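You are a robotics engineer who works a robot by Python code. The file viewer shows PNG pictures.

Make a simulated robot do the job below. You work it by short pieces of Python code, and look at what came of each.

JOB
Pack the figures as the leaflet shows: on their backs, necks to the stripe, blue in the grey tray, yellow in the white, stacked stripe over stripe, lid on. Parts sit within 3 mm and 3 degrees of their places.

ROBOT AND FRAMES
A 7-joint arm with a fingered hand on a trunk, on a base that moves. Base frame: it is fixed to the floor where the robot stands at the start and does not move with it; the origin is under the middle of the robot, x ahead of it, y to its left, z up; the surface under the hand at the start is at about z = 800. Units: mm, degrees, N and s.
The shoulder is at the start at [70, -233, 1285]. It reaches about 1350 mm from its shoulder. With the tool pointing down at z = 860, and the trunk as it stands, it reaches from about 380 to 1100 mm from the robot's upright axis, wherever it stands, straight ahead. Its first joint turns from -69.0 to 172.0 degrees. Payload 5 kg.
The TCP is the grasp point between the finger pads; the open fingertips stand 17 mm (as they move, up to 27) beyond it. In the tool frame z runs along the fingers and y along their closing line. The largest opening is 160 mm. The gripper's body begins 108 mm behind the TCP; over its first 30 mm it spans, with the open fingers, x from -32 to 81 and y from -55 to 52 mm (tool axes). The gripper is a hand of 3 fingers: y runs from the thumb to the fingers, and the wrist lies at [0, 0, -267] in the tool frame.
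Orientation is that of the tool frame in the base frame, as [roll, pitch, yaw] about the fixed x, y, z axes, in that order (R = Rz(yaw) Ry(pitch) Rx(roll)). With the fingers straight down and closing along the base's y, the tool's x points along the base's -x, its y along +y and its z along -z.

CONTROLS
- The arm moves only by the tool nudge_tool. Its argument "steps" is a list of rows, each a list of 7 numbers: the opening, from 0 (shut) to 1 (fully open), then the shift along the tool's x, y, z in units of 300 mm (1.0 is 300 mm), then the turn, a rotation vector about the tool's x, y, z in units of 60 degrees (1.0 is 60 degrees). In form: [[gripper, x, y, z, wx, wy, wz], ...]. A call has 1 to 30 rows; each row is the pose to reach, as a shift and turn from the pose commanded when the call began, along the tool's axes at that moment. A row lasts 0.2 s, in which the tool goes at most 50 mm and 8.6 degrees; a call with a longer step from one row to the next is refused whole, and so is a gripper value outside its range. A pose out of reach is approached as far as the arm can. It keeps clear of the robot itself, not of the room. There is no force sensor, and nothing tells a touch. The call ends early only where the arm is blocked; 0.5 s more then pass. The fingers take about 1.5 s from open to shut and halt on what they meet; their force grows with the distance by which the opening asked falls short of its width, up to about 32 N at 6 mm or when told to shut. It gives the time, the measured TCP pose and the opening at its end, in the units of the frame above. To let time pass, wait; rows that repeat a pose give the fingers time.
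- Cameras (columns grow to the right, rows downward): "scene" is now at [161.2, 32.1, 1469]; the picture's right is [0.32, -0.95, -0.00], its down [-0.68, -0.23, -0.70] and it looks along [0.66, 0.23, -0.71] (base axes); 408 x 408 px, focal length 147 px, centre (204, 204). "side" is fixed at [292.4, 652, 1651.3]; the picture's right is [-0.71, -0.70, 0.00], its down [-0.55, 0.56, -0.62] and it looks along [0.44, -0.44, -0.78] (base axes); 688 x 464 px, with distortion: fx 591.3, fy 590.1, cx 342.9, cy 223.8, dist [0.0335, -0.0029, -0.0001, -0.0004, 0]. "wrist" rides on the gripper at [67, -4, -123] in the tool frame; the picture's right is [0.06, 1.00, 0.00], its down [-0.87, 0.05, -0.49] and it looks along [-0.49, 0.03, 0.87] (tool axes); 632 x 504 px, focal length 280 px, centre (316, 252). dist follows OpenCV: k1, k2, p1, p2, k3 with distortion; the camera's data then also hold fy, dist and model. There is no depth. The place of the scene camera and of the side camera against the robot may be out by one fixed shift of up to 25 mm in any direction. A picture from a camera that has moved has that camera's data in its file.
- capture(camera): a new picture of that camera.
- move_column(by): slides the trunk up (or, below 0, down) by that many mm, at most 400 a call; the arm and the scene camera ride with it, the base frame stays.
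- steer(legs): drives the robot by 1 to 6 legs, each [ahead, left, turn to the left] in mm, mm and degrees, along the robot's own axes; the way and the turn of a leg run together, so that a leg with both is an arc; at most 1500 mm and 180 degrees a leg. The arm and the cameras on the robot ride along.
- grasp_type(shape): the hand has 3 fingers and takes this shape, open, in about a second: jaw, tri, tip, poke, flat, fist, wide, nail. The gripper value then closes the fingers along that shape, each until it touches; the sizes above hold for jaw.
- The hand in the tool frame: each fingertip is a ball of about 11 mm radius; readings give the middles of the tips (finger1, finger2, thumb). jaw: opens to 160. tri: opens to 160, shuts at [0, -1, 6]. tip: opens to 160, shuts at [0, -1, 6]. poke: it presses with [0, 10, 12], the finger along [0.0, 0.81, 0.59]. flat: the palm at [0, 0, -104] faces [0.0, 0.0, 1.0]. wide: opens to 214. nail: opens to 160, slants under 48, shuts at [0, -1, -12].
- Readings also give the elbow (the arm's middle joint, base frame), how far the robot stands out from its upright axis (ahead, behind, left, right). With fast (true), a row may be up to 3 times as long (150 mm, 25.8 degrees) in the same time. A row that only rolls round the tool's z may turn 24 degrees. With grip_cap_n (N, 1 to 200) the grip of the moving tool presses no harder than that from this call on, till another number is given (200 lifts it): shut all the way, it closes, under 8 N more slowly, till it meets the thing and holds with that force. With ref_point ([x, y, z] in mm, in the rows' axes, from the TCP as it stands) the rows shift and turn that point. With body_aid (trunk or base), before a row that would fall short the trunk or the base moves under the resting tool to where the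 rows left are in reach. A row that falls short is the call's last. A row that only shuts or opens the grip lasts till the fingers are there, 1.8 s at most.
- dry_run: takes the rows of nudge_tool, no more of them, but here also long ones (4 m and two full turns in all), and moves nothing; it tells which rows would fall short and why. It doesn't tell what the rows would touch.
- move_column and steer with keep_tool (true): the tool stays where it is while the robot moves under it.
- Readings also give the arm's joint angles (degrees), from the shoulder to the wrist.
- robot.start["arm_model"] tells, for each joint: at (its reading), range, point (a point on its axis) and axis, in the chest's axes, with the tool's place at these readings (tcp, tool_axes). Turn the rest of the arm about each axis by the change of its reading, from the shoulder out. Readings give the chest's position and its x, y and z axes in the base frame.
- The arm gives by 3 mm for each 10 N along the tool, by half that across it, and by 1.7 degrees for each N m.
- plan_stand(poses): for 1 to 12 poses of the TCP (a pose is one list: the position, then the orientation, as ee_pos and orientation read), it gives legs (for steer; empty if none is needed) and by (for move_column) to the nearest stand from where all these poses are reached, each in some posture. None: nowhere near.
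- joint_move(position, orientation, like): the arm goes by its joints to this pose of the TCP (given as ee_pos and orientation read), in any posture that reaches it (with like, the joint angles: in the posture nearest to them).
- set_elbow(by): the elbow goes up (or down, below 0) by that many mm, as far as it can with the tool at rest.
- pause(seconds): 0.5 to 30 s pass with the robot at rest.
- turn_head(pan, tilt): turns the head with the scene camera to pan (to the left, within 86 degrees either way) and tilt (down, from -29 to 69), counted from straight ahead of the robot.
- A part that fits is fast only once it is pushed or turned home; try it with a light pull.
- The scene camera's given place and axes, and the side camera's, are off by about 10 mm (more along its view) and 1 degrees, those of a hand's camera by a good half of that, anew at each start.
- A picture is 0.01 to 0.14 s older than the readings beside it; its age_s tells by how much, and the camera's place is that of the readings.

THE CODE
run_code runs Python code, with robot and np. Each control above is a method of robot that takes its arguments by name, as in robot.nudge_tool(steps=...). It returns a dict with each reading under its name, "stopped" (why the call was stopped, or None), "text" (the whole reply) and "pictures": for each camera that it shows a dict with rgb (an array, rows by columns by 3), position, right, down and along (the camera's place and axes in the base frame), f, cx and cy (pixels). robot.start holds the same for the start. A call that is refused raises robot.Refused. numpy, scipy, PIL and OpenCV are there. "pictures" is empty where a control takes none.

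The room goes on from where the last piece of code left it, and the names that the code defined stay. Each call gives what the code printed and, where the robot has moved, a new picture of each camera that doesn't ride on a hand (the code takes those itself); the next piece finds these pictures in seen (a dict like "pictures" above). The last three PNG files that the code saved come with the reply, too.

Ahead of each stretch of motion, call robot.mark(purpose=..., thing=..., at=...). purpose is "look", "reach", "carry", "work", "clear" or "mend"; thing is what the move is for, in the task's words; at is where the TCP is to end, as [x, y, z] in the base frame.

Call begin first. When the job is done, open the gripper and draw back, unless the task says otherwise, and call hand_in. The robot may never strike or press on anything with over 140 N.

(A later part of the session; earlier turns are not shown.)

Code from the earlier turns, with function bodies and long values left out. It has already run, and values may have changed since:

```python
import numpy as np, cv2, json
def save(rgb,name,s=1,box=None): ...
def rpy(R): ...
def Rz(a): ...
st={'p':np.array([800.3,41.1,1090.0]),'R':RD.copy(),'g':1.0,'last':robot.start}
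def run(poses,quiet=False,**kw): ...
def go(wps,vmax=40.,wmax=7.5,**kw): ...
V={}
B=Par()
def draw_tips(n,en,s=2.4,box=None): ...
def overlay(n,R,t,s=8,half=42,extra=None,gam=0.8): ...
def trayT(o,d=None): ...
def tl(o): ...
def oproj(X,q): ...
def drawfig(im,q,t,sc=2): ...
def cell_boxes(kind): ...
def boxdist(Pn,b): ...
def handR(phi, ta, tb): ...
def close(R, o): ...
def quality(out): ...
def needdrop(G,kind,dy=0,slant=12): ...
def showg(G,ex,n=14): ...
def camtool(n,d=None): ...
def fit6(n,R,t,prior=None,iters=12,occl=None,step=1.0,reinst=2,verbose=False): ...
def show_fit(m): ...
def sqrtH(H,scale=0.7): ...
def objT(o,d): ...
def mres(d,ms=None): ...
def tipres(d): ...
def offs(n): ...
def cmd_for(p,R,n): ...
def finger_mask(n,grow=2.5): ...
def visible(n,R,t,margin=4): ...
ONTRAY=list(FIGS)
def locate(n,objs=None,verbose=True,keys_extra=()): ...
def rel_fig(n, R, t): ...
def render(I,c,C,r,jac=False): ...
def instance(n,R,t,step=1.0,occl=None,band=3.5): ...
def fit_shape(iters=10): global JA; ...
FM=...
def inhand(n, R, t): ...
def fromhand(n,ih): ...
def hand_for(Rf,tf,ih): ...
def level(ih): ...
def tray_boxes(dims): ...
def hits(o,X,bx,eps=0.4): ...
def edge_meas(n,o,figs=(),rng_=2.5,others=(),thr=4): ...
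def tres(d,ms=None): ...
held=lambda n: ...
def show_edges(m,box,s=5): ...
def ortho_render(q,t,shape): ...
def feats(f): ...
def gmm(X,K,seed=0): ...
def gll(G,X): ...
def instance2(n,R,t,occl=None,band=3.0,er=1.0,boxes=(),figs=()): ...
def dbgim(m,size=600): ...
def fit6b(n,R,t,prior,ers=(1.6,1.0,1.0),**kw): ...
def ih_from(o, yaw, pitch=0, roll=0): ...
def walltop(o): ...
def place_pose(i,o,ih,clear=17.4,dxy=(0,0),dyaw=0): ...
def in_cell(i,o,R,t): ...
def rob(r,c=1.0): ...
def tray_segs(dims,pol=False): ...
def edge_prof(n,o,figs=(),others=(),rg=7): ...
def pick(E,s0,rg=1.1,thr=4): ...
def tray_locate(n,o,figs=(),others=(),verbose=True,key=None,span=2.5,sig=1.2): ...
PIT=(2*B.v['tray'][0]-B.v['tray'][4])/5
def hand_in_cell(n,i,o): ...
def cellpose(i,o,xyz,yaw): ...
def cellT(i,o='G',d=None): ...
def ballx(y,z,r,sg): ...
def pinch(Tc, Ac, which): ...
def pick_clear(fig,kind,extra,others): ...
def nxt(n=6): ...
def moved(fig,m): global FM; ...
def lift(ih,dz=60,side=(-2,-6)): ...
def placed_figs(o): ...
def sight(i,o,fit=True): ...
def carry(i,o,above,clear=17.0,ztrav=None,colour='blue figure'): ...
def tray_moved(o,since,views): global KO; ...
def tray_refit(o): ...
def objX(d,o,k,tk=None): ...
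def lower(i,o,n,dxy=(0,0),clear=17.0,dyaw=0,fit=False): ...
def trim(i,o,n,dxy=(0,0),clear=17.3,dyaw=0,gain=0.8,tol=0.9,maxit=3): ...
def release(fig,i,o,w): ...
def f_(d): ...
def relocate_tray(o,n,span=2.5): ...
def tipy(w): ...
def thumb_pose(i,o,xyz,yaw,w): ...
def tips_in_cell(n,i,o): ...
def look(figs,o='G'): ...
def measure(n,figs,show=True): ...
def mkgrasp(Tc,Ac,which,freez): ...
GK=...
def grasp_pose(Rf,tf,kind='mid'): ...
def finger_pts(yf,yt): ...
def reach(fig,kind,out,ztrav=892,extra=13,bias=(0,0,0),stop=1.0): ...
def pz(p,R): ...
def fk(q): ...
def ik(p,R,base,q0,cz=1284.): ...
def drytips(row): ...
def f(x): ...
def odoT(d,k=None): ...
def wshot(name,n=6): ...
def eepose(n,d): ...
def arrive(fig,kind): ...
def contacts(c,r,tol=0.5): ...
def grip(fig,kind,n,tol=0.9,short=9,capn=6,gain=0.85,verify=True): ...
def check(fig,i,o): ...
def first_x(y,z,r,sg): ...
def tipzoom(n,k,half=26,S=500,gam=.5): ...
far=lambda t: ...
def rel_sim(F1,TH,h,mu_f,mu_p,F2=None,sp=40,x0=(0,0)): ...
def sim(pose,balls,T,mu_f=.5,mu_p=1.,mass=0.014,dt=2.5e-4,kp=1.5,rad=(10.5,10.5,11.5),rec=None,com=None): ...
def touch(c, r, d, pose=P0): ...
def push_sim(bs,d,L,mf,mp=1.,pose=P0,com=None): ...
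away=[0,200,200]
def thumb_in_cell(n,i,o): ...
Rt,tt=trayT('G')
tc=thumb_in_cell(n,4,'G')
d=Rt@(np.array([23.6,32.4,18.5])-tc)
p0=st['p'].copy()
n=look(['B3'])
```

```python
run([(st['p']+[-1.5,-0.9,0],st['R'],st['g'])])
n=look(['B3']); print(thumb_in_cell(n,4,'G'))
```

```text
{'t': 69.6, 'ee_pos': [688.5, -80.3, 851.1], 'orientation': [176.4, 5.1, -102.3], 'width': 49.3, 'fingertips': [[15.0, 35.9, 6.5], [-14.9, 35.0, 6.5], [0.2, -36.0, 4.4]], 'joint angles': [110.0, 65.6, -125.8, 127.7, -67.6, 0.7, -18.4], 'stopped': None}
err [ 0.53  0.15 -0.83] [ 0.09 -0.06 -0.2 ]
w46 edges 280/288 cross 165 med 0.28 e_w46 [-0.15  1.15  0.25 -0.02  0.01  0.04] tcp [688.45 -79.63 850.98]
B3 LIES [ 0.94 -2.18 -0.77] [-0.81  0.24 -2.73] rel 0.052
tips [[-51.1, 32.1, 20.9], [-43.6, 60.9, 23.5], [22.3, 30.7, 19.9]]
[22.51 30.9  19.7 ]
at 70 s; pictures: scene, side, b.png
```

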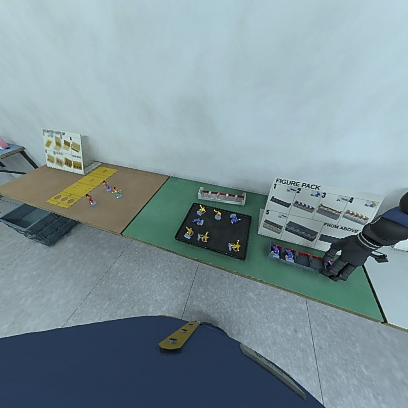

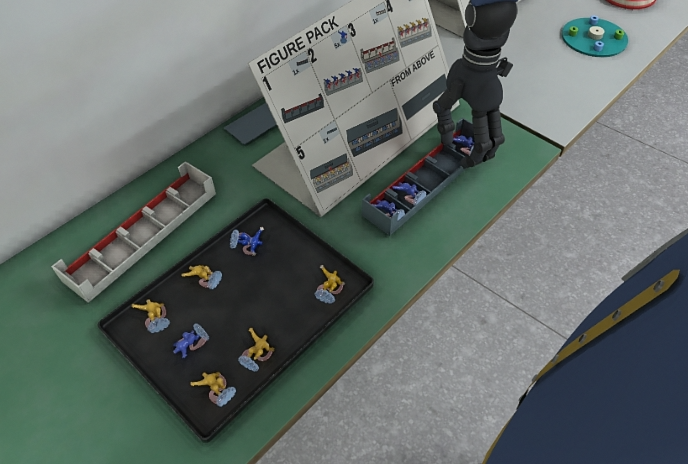

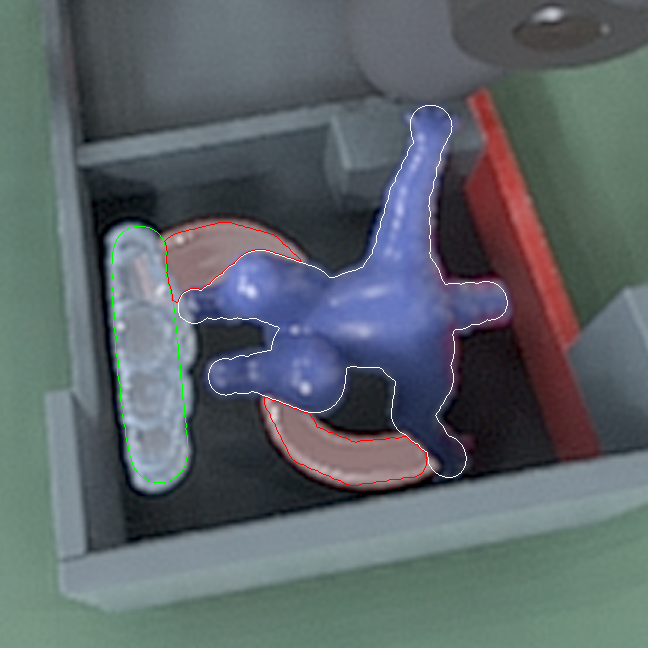

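```python
P1=(Rz(-1.07),np.array([1.62,-.94,-.3])); d=[-2.26,-1.21,.46]
for mp in(.5,.7,1.):
    th=touch([24.77,32.11,19.24],11.5,[-.3,-1,0],P1); print(mp,push_sim([away,away,th],d,2.6,1.,mp,pose=P1)[1:])
P2=(Rz(-2.73),np.array([.94,-2.18,-.3]))
for y in (17,19,21):
    th=touch([35,y,15.5],11.5,[-1,0,0],P2)
    for mf,mp in((1.,1.),(.6,.6)): print(th.round(2),mf,mp,push_sim([away,away,th],[-1,0,0],1.6,mf,mp,pose=P2)[1:])
```

```text
0.5 (array([ 1.6, -1.7, -0.3,  0.1, -0. , -3.3]), array([0.  , 0.  , 0.34, 0.5 ]))
0.7 (array([ 0.1, -1.9, -0.3,  0.1, -0. , -0.4]), array([0.  , 0.  , 0.36, 0.35]))
1.0 (array([ 0.1, -1.9, -0.3,  0.1, -0. , -0.4]), array([0.  , 0.  , 0.36, 0.35]))
[34.7 17.  15.5] 1.0 1.0 (array([-0.1, -2.5, -0.3,  0.1, -0. , -1.7]), array([0.  , 0.  , 0.28, 0.31]))
[34.7 17.  15.5] 0.6 0.6 (array([ 0.3, -1.9, -0.3,  0.1, -0. , -0.7]), array([0.  , 0.  , 0.12, 0.22]))
[34.84 19.   15.5 ] 1.0 1.0 (array([-0.1, -2.5, -0.3,  0.1, -0. , -1.7]), array([0.  , 0.  , 0.31, 0.31]))
[34.84 19.   15.5 ] 0.6 0.6 (array([-0.2, -2.5, -0.3,  0.1, -0. , -1.6]), array([0.  , 0.  , 0.13, 0.22]))
[34.68 21.   15.5 ] 1.0 1.0 (array([-0.1, -2.5, -0.3,  0.1, -0. , -1.8]), array([0.  , 0.  , 0.32, 0.31]))
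[34.68 21.   15.5 ] 0.6 0.6 (array([-0.2, -2.6, -0.3,  0.1, -0. , -1.6]), array([0.  , 0.  , 0.14, 0.22]))
at 70 s; pictures: none, as the robot has not moved
```

```python
for y,d in ((11,[-.75,.66,0]),(13,[-.85,.5,0]),(13,[-.75,.66,0])):
    th=touch([34,y,17],11.5,[-1,0,0],P2)
    for mf,mp in((1.,1.),(1.,.5),(.6,.5)): print(th.round(2),d,mf,mp,push_sim([away,away,th],d,1.6,mf,mp,pose=P2)[1:])
```

```text
[31.84 11.   17.  ] [-0.75, 0.66, 0] 1.0 1.0 (array([ 1. , -1.5, -0.3,  0.1, -0. , -0.9]), array([0.  , 0.  , 0.1 , 0.24]))
[31.84 11.   17.  ] [-0.75, 0.66, 0] 1.0 0.5 (array([ 0.9, -2.2, -0.3,  0.1, -0. , -2.5]), array([0.  , 0.  , 0.08, 0.28]))
[31.84 11.   17.  ] [-0.75, 0.66, 0] 0.6 0.5 (array([ 0.9, -2.1, -0.3,  0.1, -0. , -2.3]), array([0.  , 0.  , 0.08, 0.27]))
[33.02 13.   17.  ] [-0.85, 0.5, 0] 1.0 1.0 (array([ 0.4, -1.8, -0.3,  0.1, -0. , -1. ]), array([0.  , 0.  , 0.19, 0.27]))
[33.02 13.   17.  ] [-0.85, 0.5, 0] 1.0 0.5 (array([ 0.9, -2. , -0.3,  0.1, -0. , -2.1]), array([0.  , 0.  , 0.08, 0.28]))
[33.02 13.   17.  ] [-0.85, 0.5, 0] 0.6 0.5 (array([ 1. , -1.7, -0.3,  0.1, -0. , -1.3]), array([0.  , 0.  , 0.08, 0.25]))
[33.02 13.   17.  ] [-0.75, 0.66, 0] 1.0 1.0 (array([ 0.5, -1.7, -0.3,  0.1, -0. , -1. ]), array([0.  , 0.  , 0.17, 0.27]))
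[33.02 13.   17.  ] [-0.75, 0.66, 0] 1.0 0.5 (array([ 0.9, -2. , -0.3,  0.1, -0. , -2.2]), array([0.  , 0.  , 0.07, 0.25]))
[33.02 13.   17.  ] [-0.75, 0.66, 0] 0.6 0.5 (array([ 1. , -1.6, -0.3,  0.1, -0. , -1.2]), array([0.  , 0.  , 0.07, 0.23]))
at 70 s; pictures: none, as the robot has not moved
```

```python
tc=thumb_in_cell(n,4,'G'); p0=st['p'].copy(); W_=lambda x:p0+Rt@(np.array(x,float)-tc)
robot.mark(purpose='mend',thing='blue figure',at=W_([32.3,16.5,16.5]).round(1).tolist())
go([(W_([26,35,20]),None,None,6),(W_([37,29,19]),None,None,12),(W_([40,16,17]),None,None,12),(W_([36,15.5,16.8]),None,None,5)])
n=look(['B3']); print(thumb_in_cell(n,4,'G'))
```

```text
{'t': 71.0, 'ee_pos': [702.8, -95.8, 847.8], 'orientation': [176.4, 5.1, -102.2], 'width': 49.3, 'fingertips': [[15.0, 35.9, 6.5], [-14.9, 35.0, 6.5], [0.2, -36.0, 4.4]], 'joint angles': [109.5, 66.3, -125.4, 125.3, -67.9, 1.4, -21.2], 'stopped': None}
err [ 1.21 -0.07 -1.23] [ 0.09 -0.06 -0.1 ]
w47 edges 235/250 cross 138 med 0.31 e_w47 [ 0.24  0.86  0.53 -0.    0.01 -0.  ] tcp [701.51 -95.16 847.84]
B3 LIES [ 0.8  -2.07 -0.38] [-1.26  0.1  -2.69] rel 0.043
tips [[-38.2, 16.4, 17.8], [-30.7, 45.3, 20.4], [35.2, 15.1, 16.7]]
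[35.43 15.29 16.51]
at 71 s; pictures: scene, side, b.png
```

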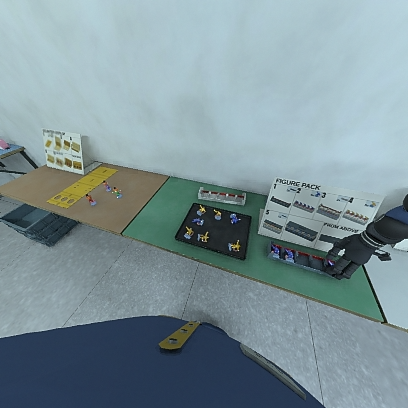

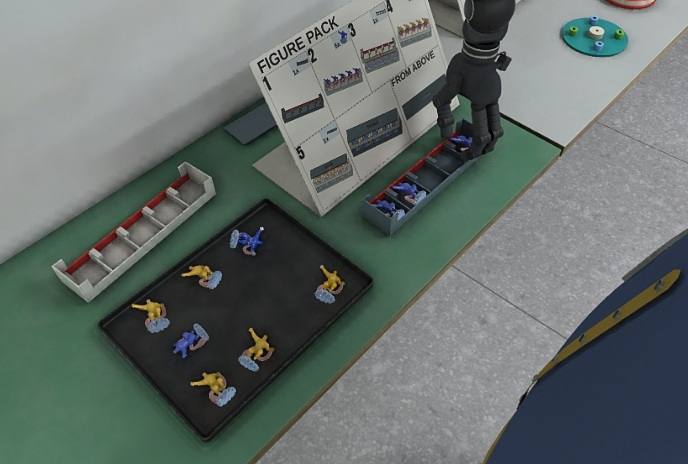

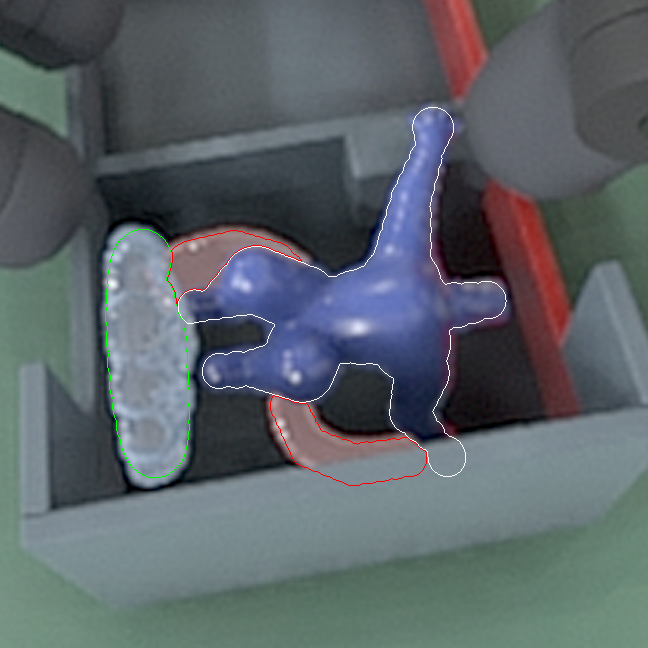

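```python
p0=st['p'].copy(); run([(p0+[-1.7,.3,0],st['R'],st['g']),(p0+[-3.1,.6,0],st['R'],st['g'])])
n=look(['B3']); print(thumb_in_cell(n,4,'G'))
```

```text
{'t': 71.7, 'ee_pos': [698.6, -96.0, 847.9], 'orientation': [176.4, 5.1, -102.2], 'width': 49.3, 'fingertips': [[15.0, 35.9, 6.5], [-14.9, 35.0, 6.5], [0.2, -36.0, 4.4]], 'joint angles': [109.5, 66.5, -125.4, 125.8, -68.0, 1.1, -20.9], 'stopped': None}
err [ 0.11 -0.87 -1.13] [ 0.09 -0.06 -0.1 ]
w48 edges 242/255 cross 143 med 0.29 e_w48 [-0.11  1.33  0.45 -0.02  0.01  0.01] tcp [697.93 -94.61 847.93]
B3 LIES [ 0.54 -1.27 -0.36] [-1.8  -0.25 -0.01] rel 0.042
tips [[-41.7, 17.0, 17.9], [-34.3, 45.9, 20.5], [31.7, 15.7, 16.8]]
[31.86 15.86 16.63]
at 72 s; pictures: scene, side, b.png
```

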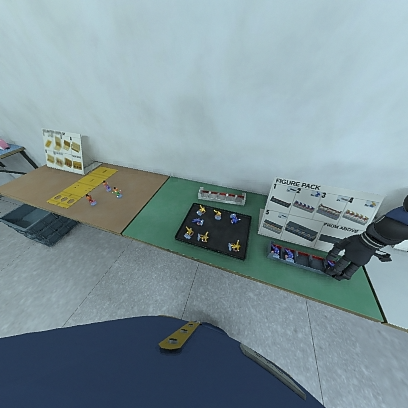

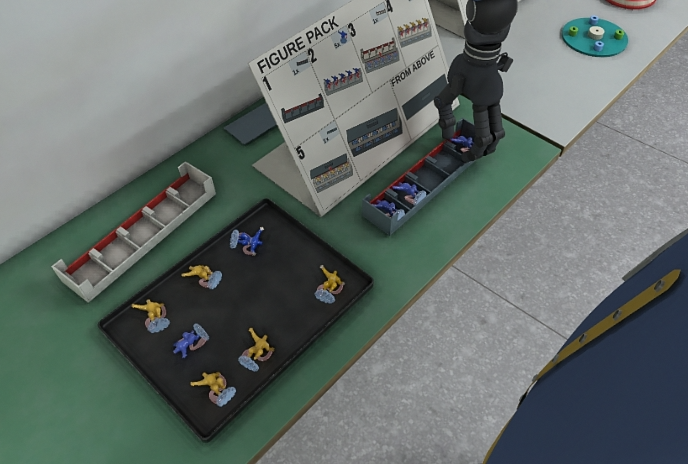

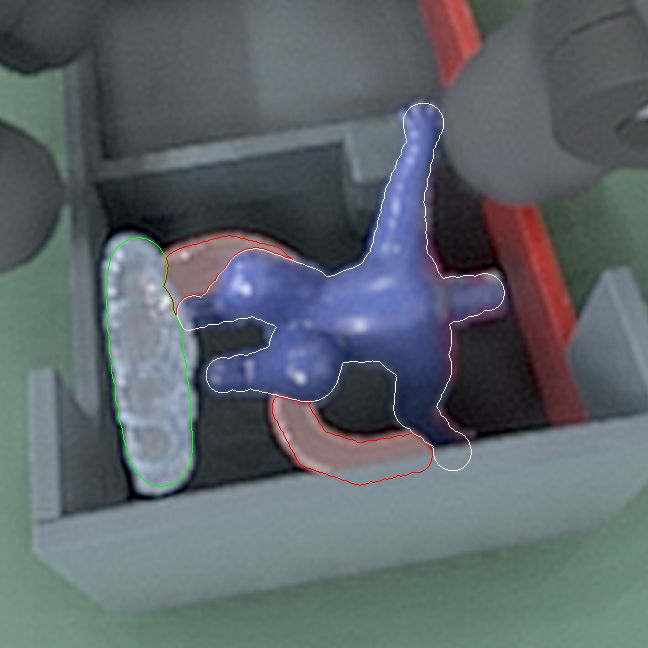

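```python
print(pick_clear('B2','mid',13,[f for f in ONTRAY if f!='B2']))
n=reach('B2','mid',[(3,0,1,4),(4,0,40,25)],ztrav=895,bias=(-.3,0,.5),stop=0.3)
```

```text
mid: rim 17.2 own 4.9
{'t': 76.6, 'ee_pos': [745.8, 517.1, 830.5], 'orientation': [-179.8, -0.1, -0.2], 'width': 64.0, 'fingertips': [[14.5, 42.1, 5.9], [-15.1, 42.0, 6.4], [-0.4, -44.4, 4.0]], 'joint angles': [102.5, -4.4, -116.2, 100.6, -61.2, 7.1, -75.0], 'stopped': None}
err [-0.33  0.1   0.28] [ 0.2 -0.1  0.1]
w49 ['B2', 'Y1', 'Y4', 'Y5'] e [-0.24 -0.61 -0.45 -0.12 -0.16 -0.06]
t [746.35 518.78 819.72] rpy [-0.46  1.01 90.23] sd [0.11 0.04 0.22 0.34 0.4  0.21] rel 0.047 [746.44 518.8   89.7 ]
TCP in fig (array([-2.75,  0.91, 10.01]), array([-0.06,  0.26, 90.03])) want ([-1.8, 0, 9.8], 180, 51, (0, 0))
at 77 s; pictures: scene, side, a.png
```

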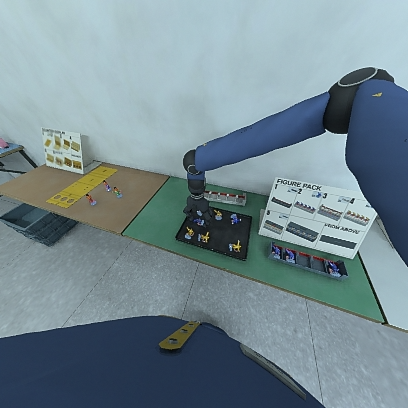

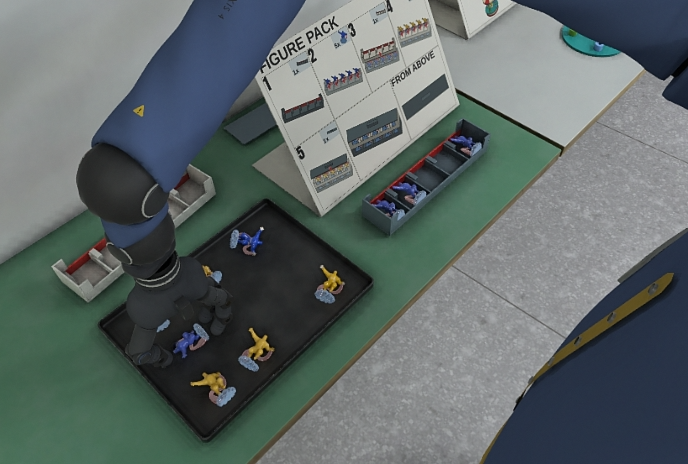

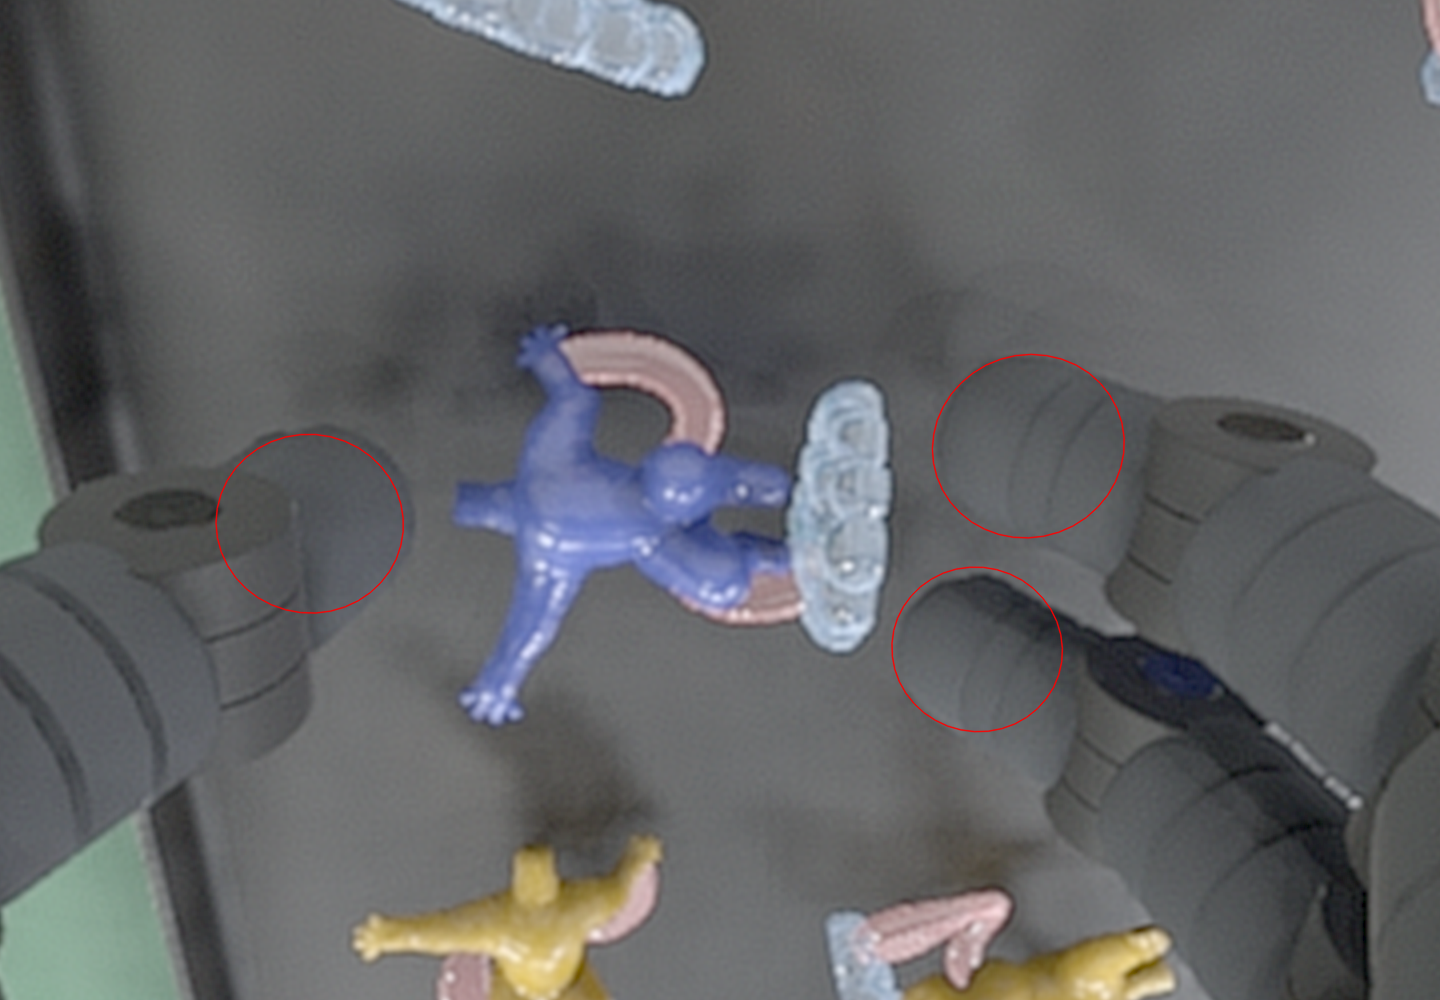

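```python
n,m=grip('B2','mid',n,tol=1.05)
```

```text
{'t': 78.1, 'ee_pos': [745.5, 516.6, 830.5], 'orientation': [-179.8, -0.1, -0.2], 'width': 48.7, 'fingertips': [[14.8, 33.8, 5.9], [-15.5, 34.1, 5.9], [-0.1, -34.9, 3.9]], 'joint angles': [102.5, -4.4, -116.2, 100.7, -61.2, 7.0, -75.0], 'stopped': None}
err [-0.63 -0.4   0.28] [ 0.2 -0.1  0.1]
w50 t [746.21 517.95 819.32] rpy [ 1.13  4.99 88.36] sd [0.13 0.04 0.27 0.35 0.39 0.22] rel 0.080 [746.44 518.8   89.7 ]
TCP in fig (array([-3.59,  1.25, 10.28]), array([-5.14,  1.38, 91.45]))
tips in fig [[-36.3, -14.6, 1.7], [-37.4, 15.7, 1.0], [31.5, 2.2, 9.5]]
at 78 s; pictures: scene, side, a.png
```

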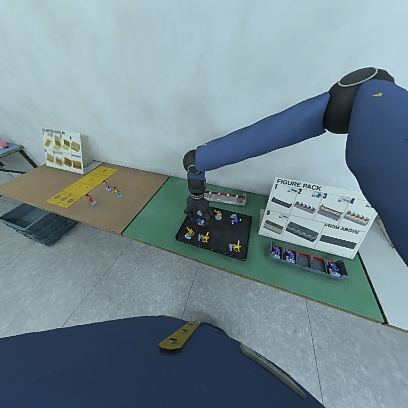

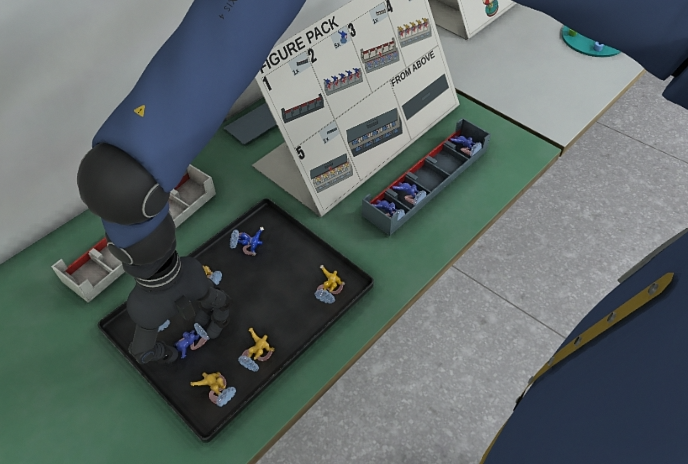

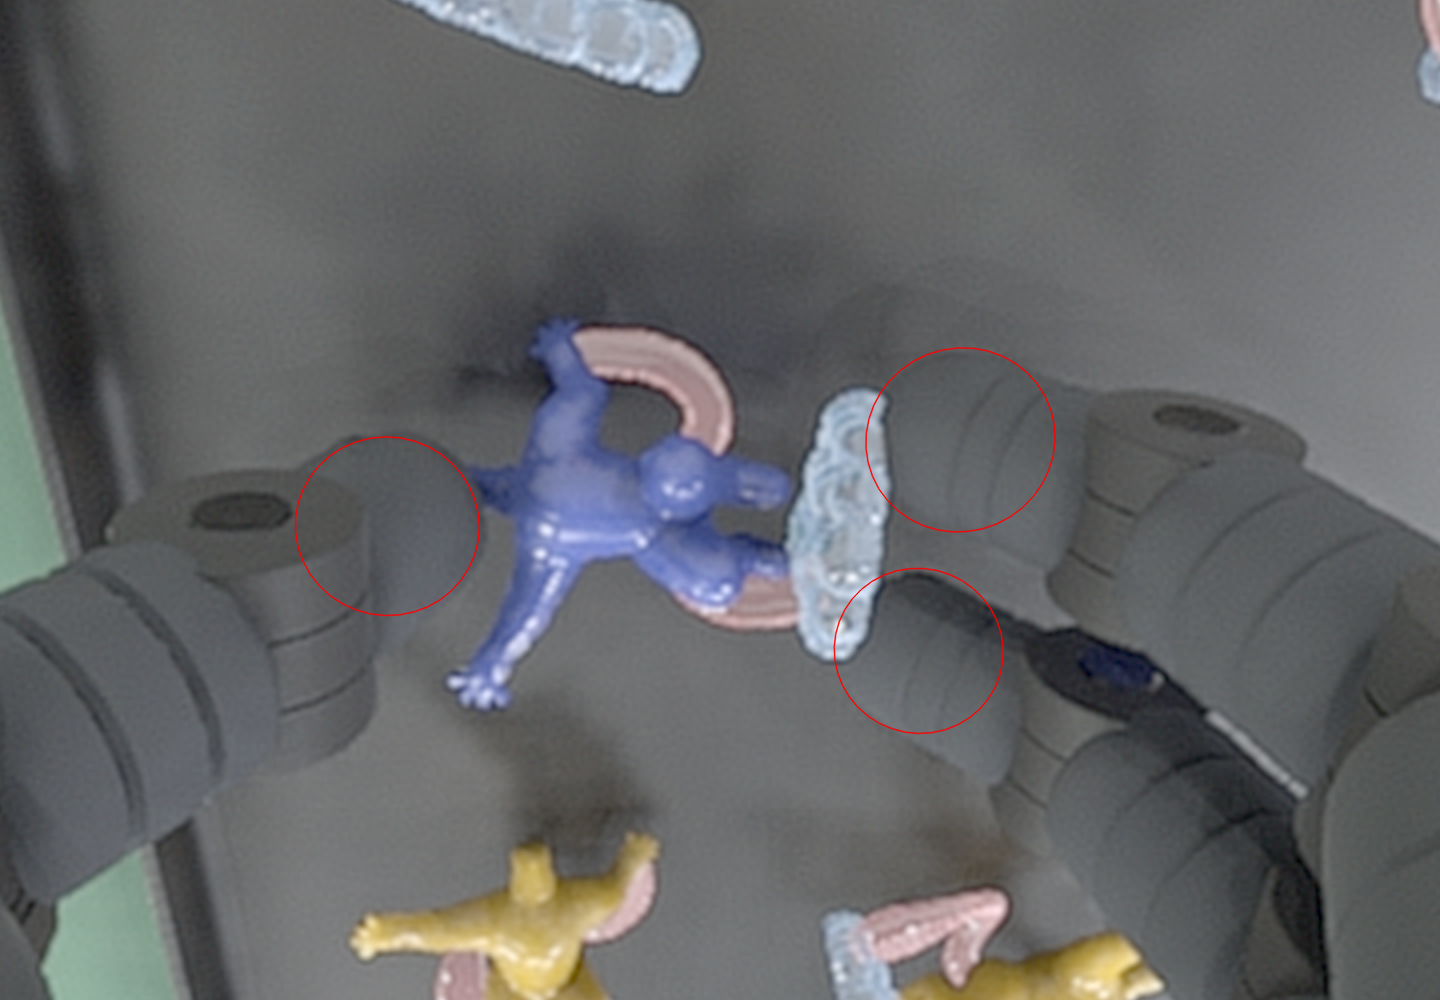

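```python
m=fit6(n,m['R'],m['t'],prior=[10,10,1.5,10,10,10],occl=finger_mask(n,0)); print(show_fit(m)); print(rel_fig(n,m['R'],m['t']))
te,Re=eepose(n,B.v); print('tips in fig',((V[n]['tips']@Re.T+te-m['t'])@m['R']).round(1).tolist())
for k in ['w5','w6','w7']:
    ms=[q for q in FM if q['n']==k and q['obj']=='B1']; print(k,V[k]['width'],rel_fig(k,*objT('B1',B.v)),[show_fit(q) for q in ms])
save(overlay(n,m['R'],m['t'],s=14,half=45),'a.png')
```

```text
t [746.11 517.94 819.11] rpy [ 1.18  5.08 88.36] sd [0.13 0.04 0.26 0.35 0.39 0.22] rel 0.080
(array([-3.61,  1.17, 10.49]), array([-5.23,  1.44, 91.45]))
tips in fig [[-36.3, -14.7, 1.9], [-37.4, 15.6, 1.1], [31.5, 2.1, 9.8]]
w5 66.2 (array([-1.44,  1.51, 11.83]), array([ 0.29,  0.3 , 90.25])) ['t [664.97 373.54 819.2 ] rpy [-0.13  1.06 -8.59] sd [0.04 0.11 0.23 0.4  0.33 0.21] rel 0.029']
w6 50.8 (array([-1.74, -0.71,  8.52]), array([ 0.09,  0.19, 90.26])) []
w7 50.6 (array([ 2.26, -5.34, 70.76]), array([ 0.04,  0.12, 90.28])) []
at 78 s; pictures: a.png
```

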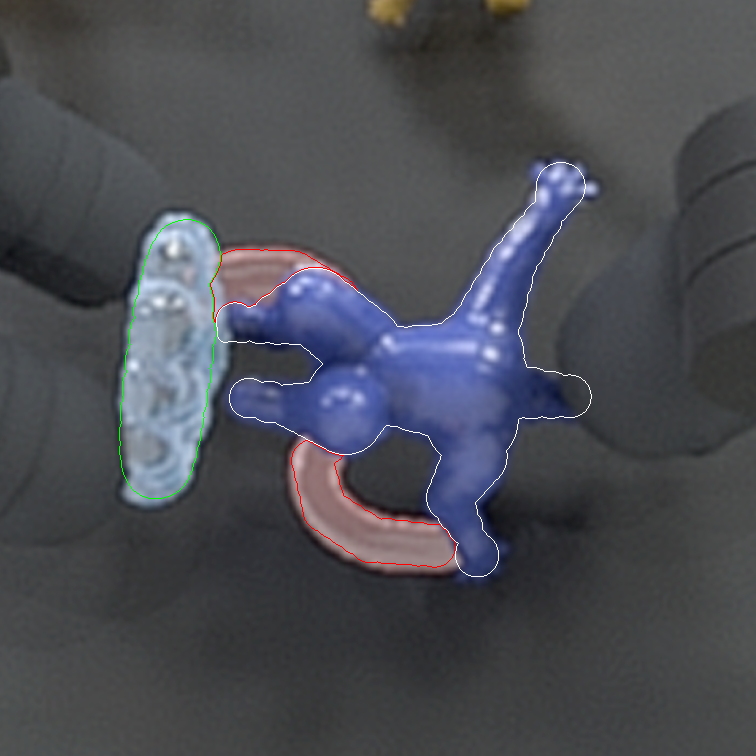

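```python
GK['mid']=([-1.8,0,8.5],180,51,(0,1.0))
pg,Rg=grasp_pose(*objT('B2',B.v),'mid'); pc,Rc=cmd_for(pg,Rg,n)
robot.mark(purpose='mend',thing='blue figure',at=pg.round(1).tolist())
run([(st['p'].copy(),st['R'].copy(),61/160),(pc,Rc,61/160)])
n=nxt(); locate(n,[f for f in ONTRAY if f!='B2'],verbose=False)
m=fit6(n,*objT('B2',B.v),prior=[10,10,.3,1,1,10],occl=finger_mask(n,0)); print(show_fit(m),B.v['B2']); moved('B2',m); print(rel_fig(n,*objT('B2',B.v)))
save(draw_tips(n,n,4,(150,110,510,360)),'a.png')
```

```text
{'t': 79.8, 'ee_pos': [745.9, 518.6, 827.0], 'orientation': [179.1, 0.1, -0.3], 'width': 60.8, 'fingertips': [[15.2, 40.7, 6.2], [-15.5, 41.1, 7.3], [-0.1, -42.4, 4.6]], 'joint angles': [102.5, -5.3, -116.4, 99.5, -61.9, 8.0, -75.2], 'stopped': None}
err [-1.58 -0.09 -1.44] [ 0.28 -0.03  0.12]
t [745.64 516.2  819.82] rpy [-0.74  1.83 88.12] sd [0.12 0.04 0.22 0.34 0.39 0.22] rel 0.043 [746.44 518.8   89.7 ]
B2 [745.56 516.1   87.11]
(array([ 1.18, -0.64,  8.11]), array([ 0.85, -0.07, 92.69]))
at 80 s; pictures: scene, side, a.png
```

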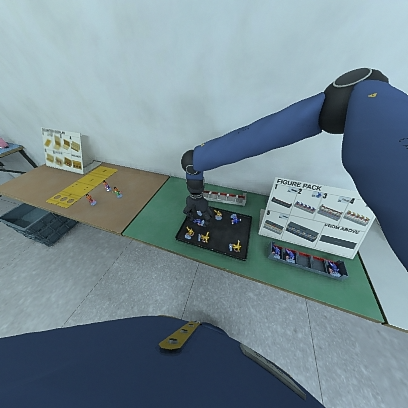

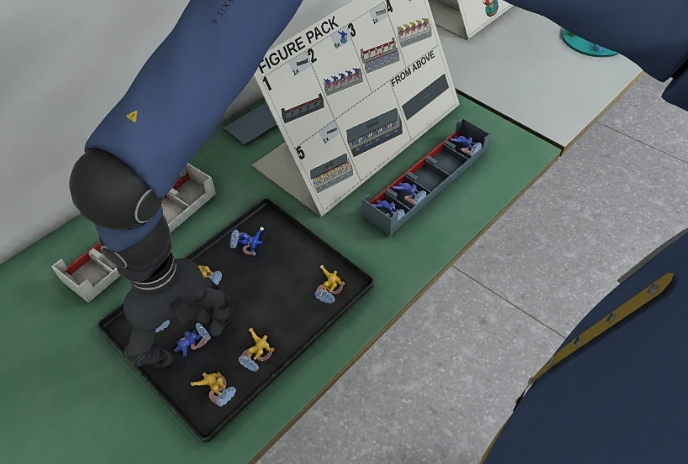

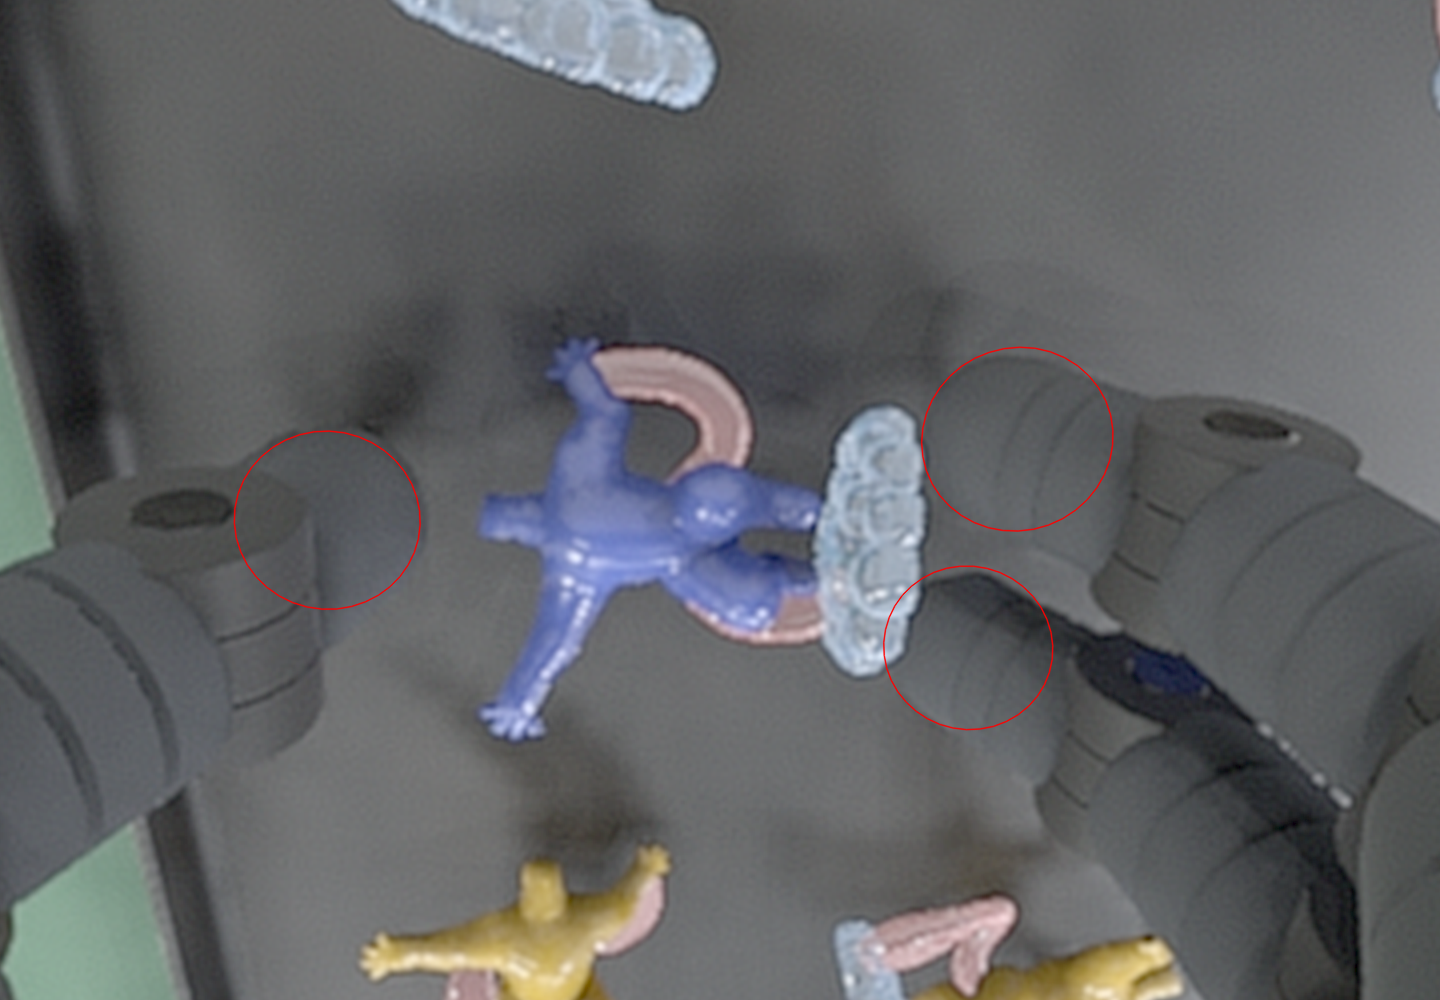

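```python
B.v['B2'][2]=87.9
n,m=grip('B2','mid',n,gain=0.9)
```

```text
w52 TCP in fig (array([-1.36, -0.78,  9.02]), array([ 1.15, -0.  , 90.04])) width 60.4
{'t': 81.6, 'ee_pos': [745.6, 516.7, 828.0], 'orientation': [178.9, 0.1, -2.0], 'width': 47.5, 'fingertips': [[14.7, 35.3, 6.4], [-15.5, 33.6, 7.1], [0.3, -36.0, 5.4]], 'joint angles': [102.4, -5.1, -116.2, 99.7, -62.3, 8.0, -73.6], 'stopped': None}
err [-1.19  0.66 -0.8 ] [ 0.08 -0.03  0.13]
w53 t [745.66 517.35 819.13] rpy [-0.5   3.   87.32] sd [0.13 0.04 0.25 0.35 0.4  0.23] rel 0.082 [745.56 516.1   87.9 ]
TCP in fig (array([-2.89, -0.51,  9.31]), array([-1.92, -0.6 , 90.61]))
tips in fig [[-37.8, -15.5, 1.6], [-36.4, 14.7, 1.3], [33.3, -0.4, 5.1]]
at 82 s; pictures: scene, side, a.png
```

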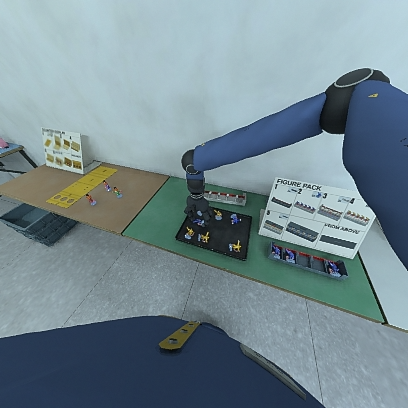

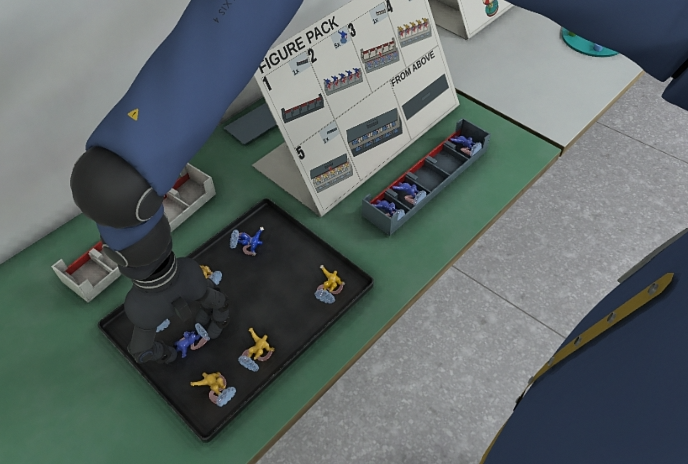

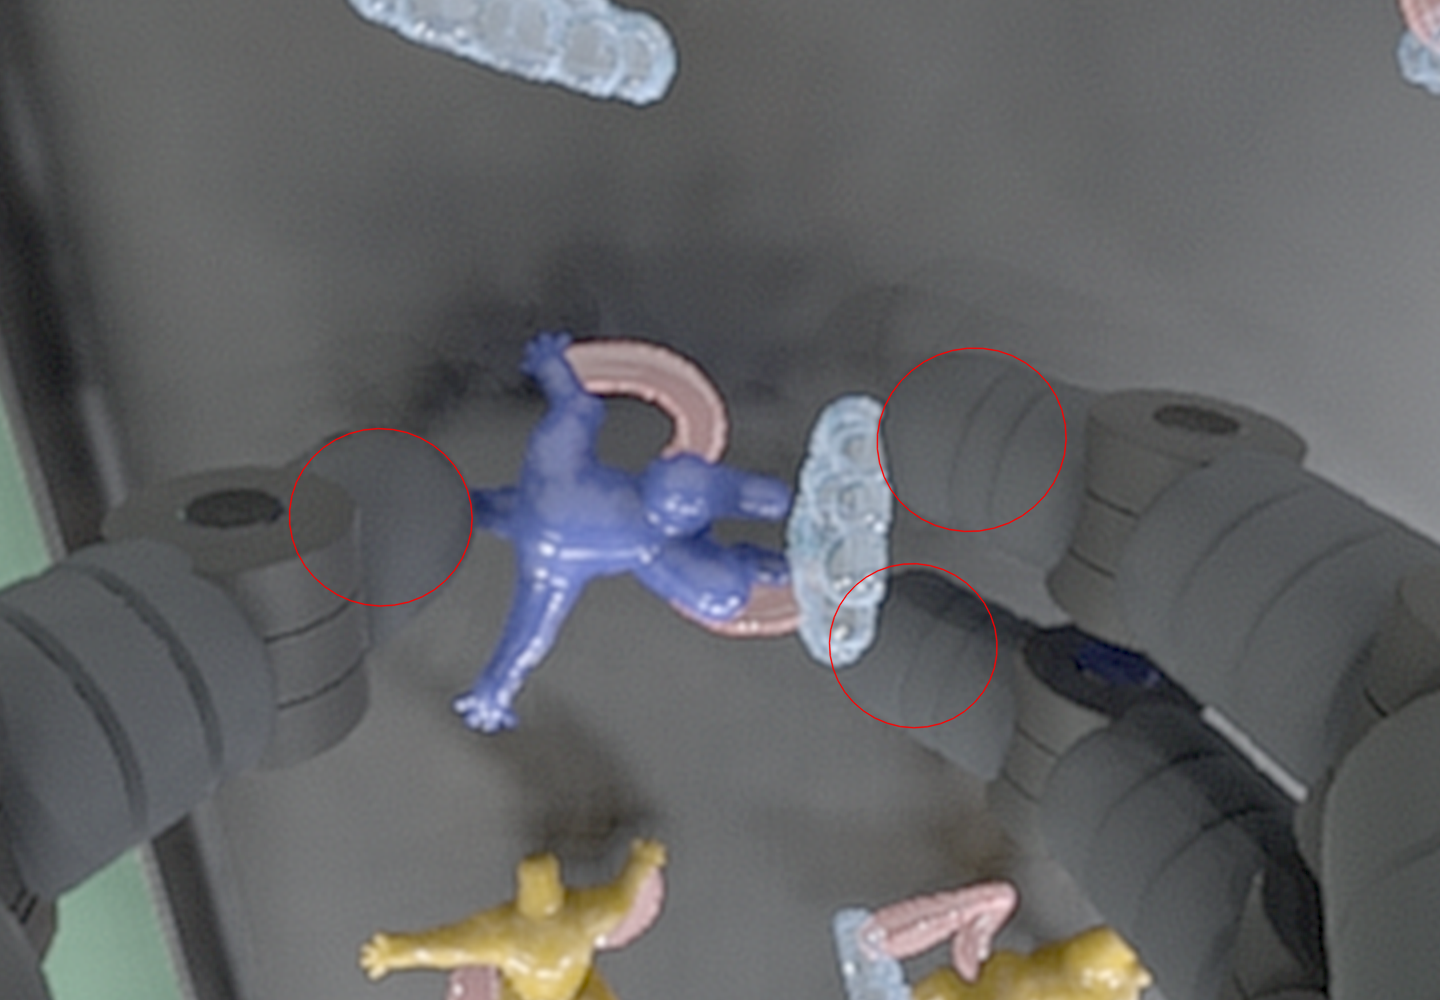

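```python
ONTRAY.remove('B2'); IH=inhand(n,Rz(rpy(m['R'])[2]),np.r_[m['t'][:2],B.v['zf'][0]])
ph,Rh=place_pose(3,'G',IH,17.5)
robot.mark(purpose='carry',thing='blue figure',at=ph.round(1).tolist())
n,m=lift(IH,dz=55,side=(-1,-7))
```

```text
{'t': 82.9, 'ee_pos': [745.4, 508.7, 883.6], 'orientation': [179.0, 0.1, -2.1], 'width': 47.6, 'fingertips': [[15.5, 33.4, 5.8], [-15.5, 33.6, 7.1], [0.3, -36.0, 5.4]], 'joint angles': [106.4, -3.4, -113.5, 102.3, -63.8, 11.2, -72.6], 'stopped': None}
err [-0.39 -0.34 -0.2 ] [ 0.18 -0.04  0.03]
t [745.31 510.66 873.87] rpy [ 0.21  2.62 86.83] sd [0.16 0.05 0.32 0.43 0.41 0.26] rel 0.035
(array([-2.89, -0.44, 10.23]), array([-1.63,  0.13, 91.1 ]))
tips in fig [[-35.8, -16.6, 3.5], [-36.6, 14.4, 2.1], [33.2, -0.1, 5.9]]
at 83 s; pictures: scene, side, a.png
```

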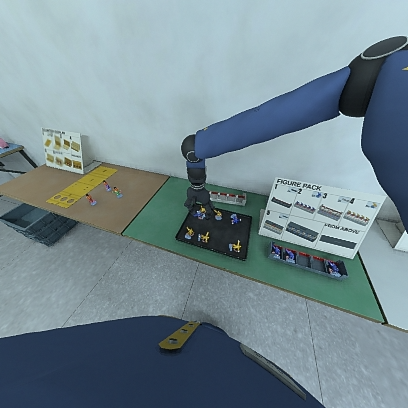

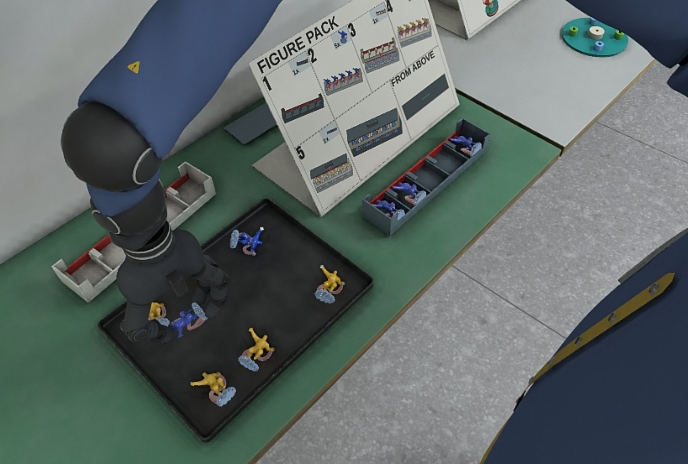

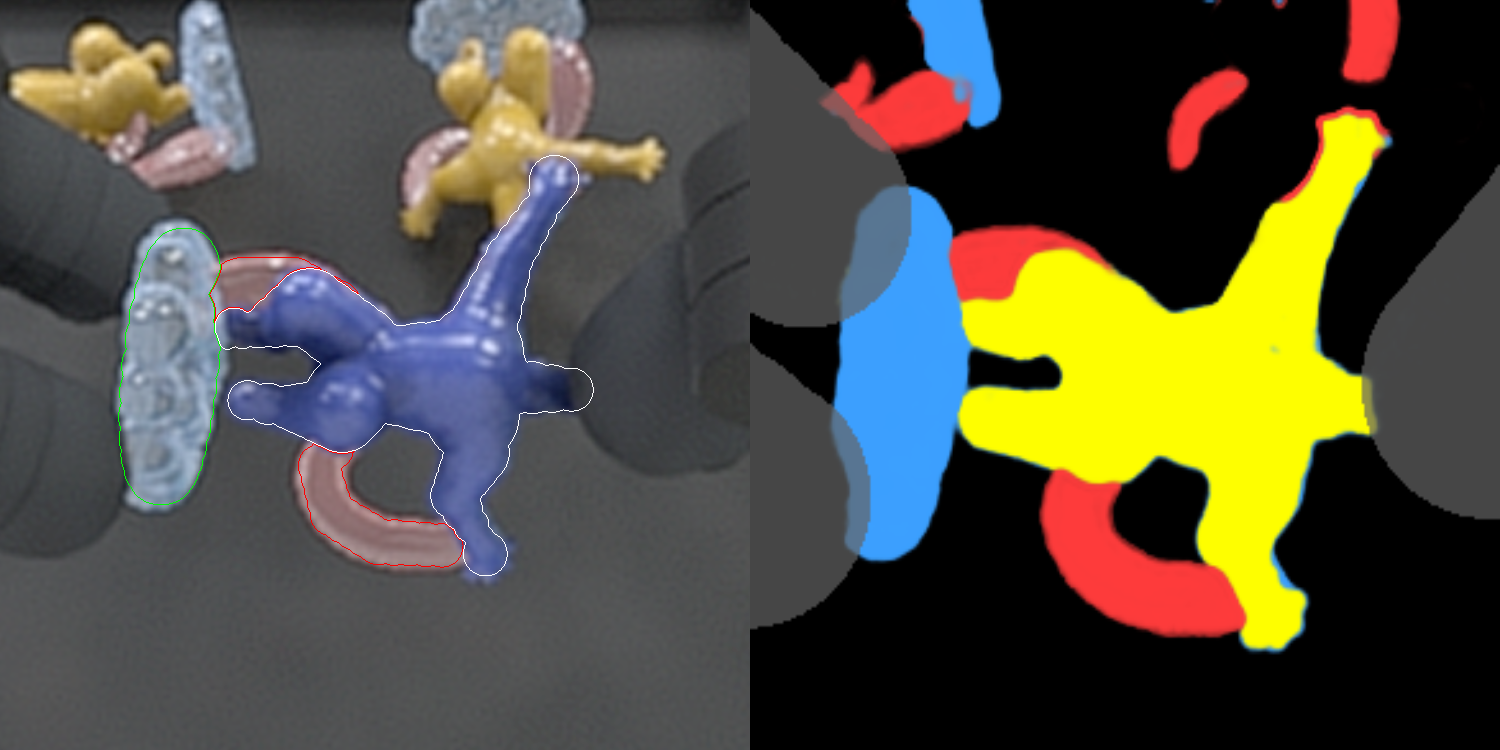

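```python
IH=inhand(n,Rz(rpy(m['R'])[2]+.2),fromhand(n,IH)[1])
n,m=carry(3,'G',20,clear=17.5,ztrav=897)
print(tips_in_cell(n,3,'G')); measure(n,['B3'])
```

```text
{'t': 87.1, 'ee_pos': [698.2, -64.1, 860.6], 'orientation': [178.9, 0.3, -88.6], 'width': 41.1, 'fingertips': [[14.9, 30.4, 6.4], [-15.0, 31.0, 7.0], [-0.2, -33.1, 5.3]], 'joint angles': [111.4, 59.6, -127.1, 129.1, -69.4, -2.3, -25.2], 'stopped': None}
err [-0.93 -1.45 -1.38] [0.17 0.12 0.02]
w55 edges 232/245 cross 144 med 0.25 e_w55 [-0.15  0.62  0.13 -0.03  0.01  0.03] tcp [698.21 -63.38 860.72]
held in cell [-0.24 -3.   27.28] [0.16 0.08 0.02] tcp above wall 36.2
  fit (array([-2.36, -3.17,  7.18]), array([ -0.76, -18.02,  85.53])) rel 0.295
[[-32.9, -18.8, 30.3], [-34.0, 11.1, 29.9], [30.4, -2.7, 30.3]]
B3 LIES [ 0.76 -1.7   0.44] [ 0.28 -0.09 -0.02] rel 0.045
at 87 s; pictures: scene, side, a.png, b.png
```

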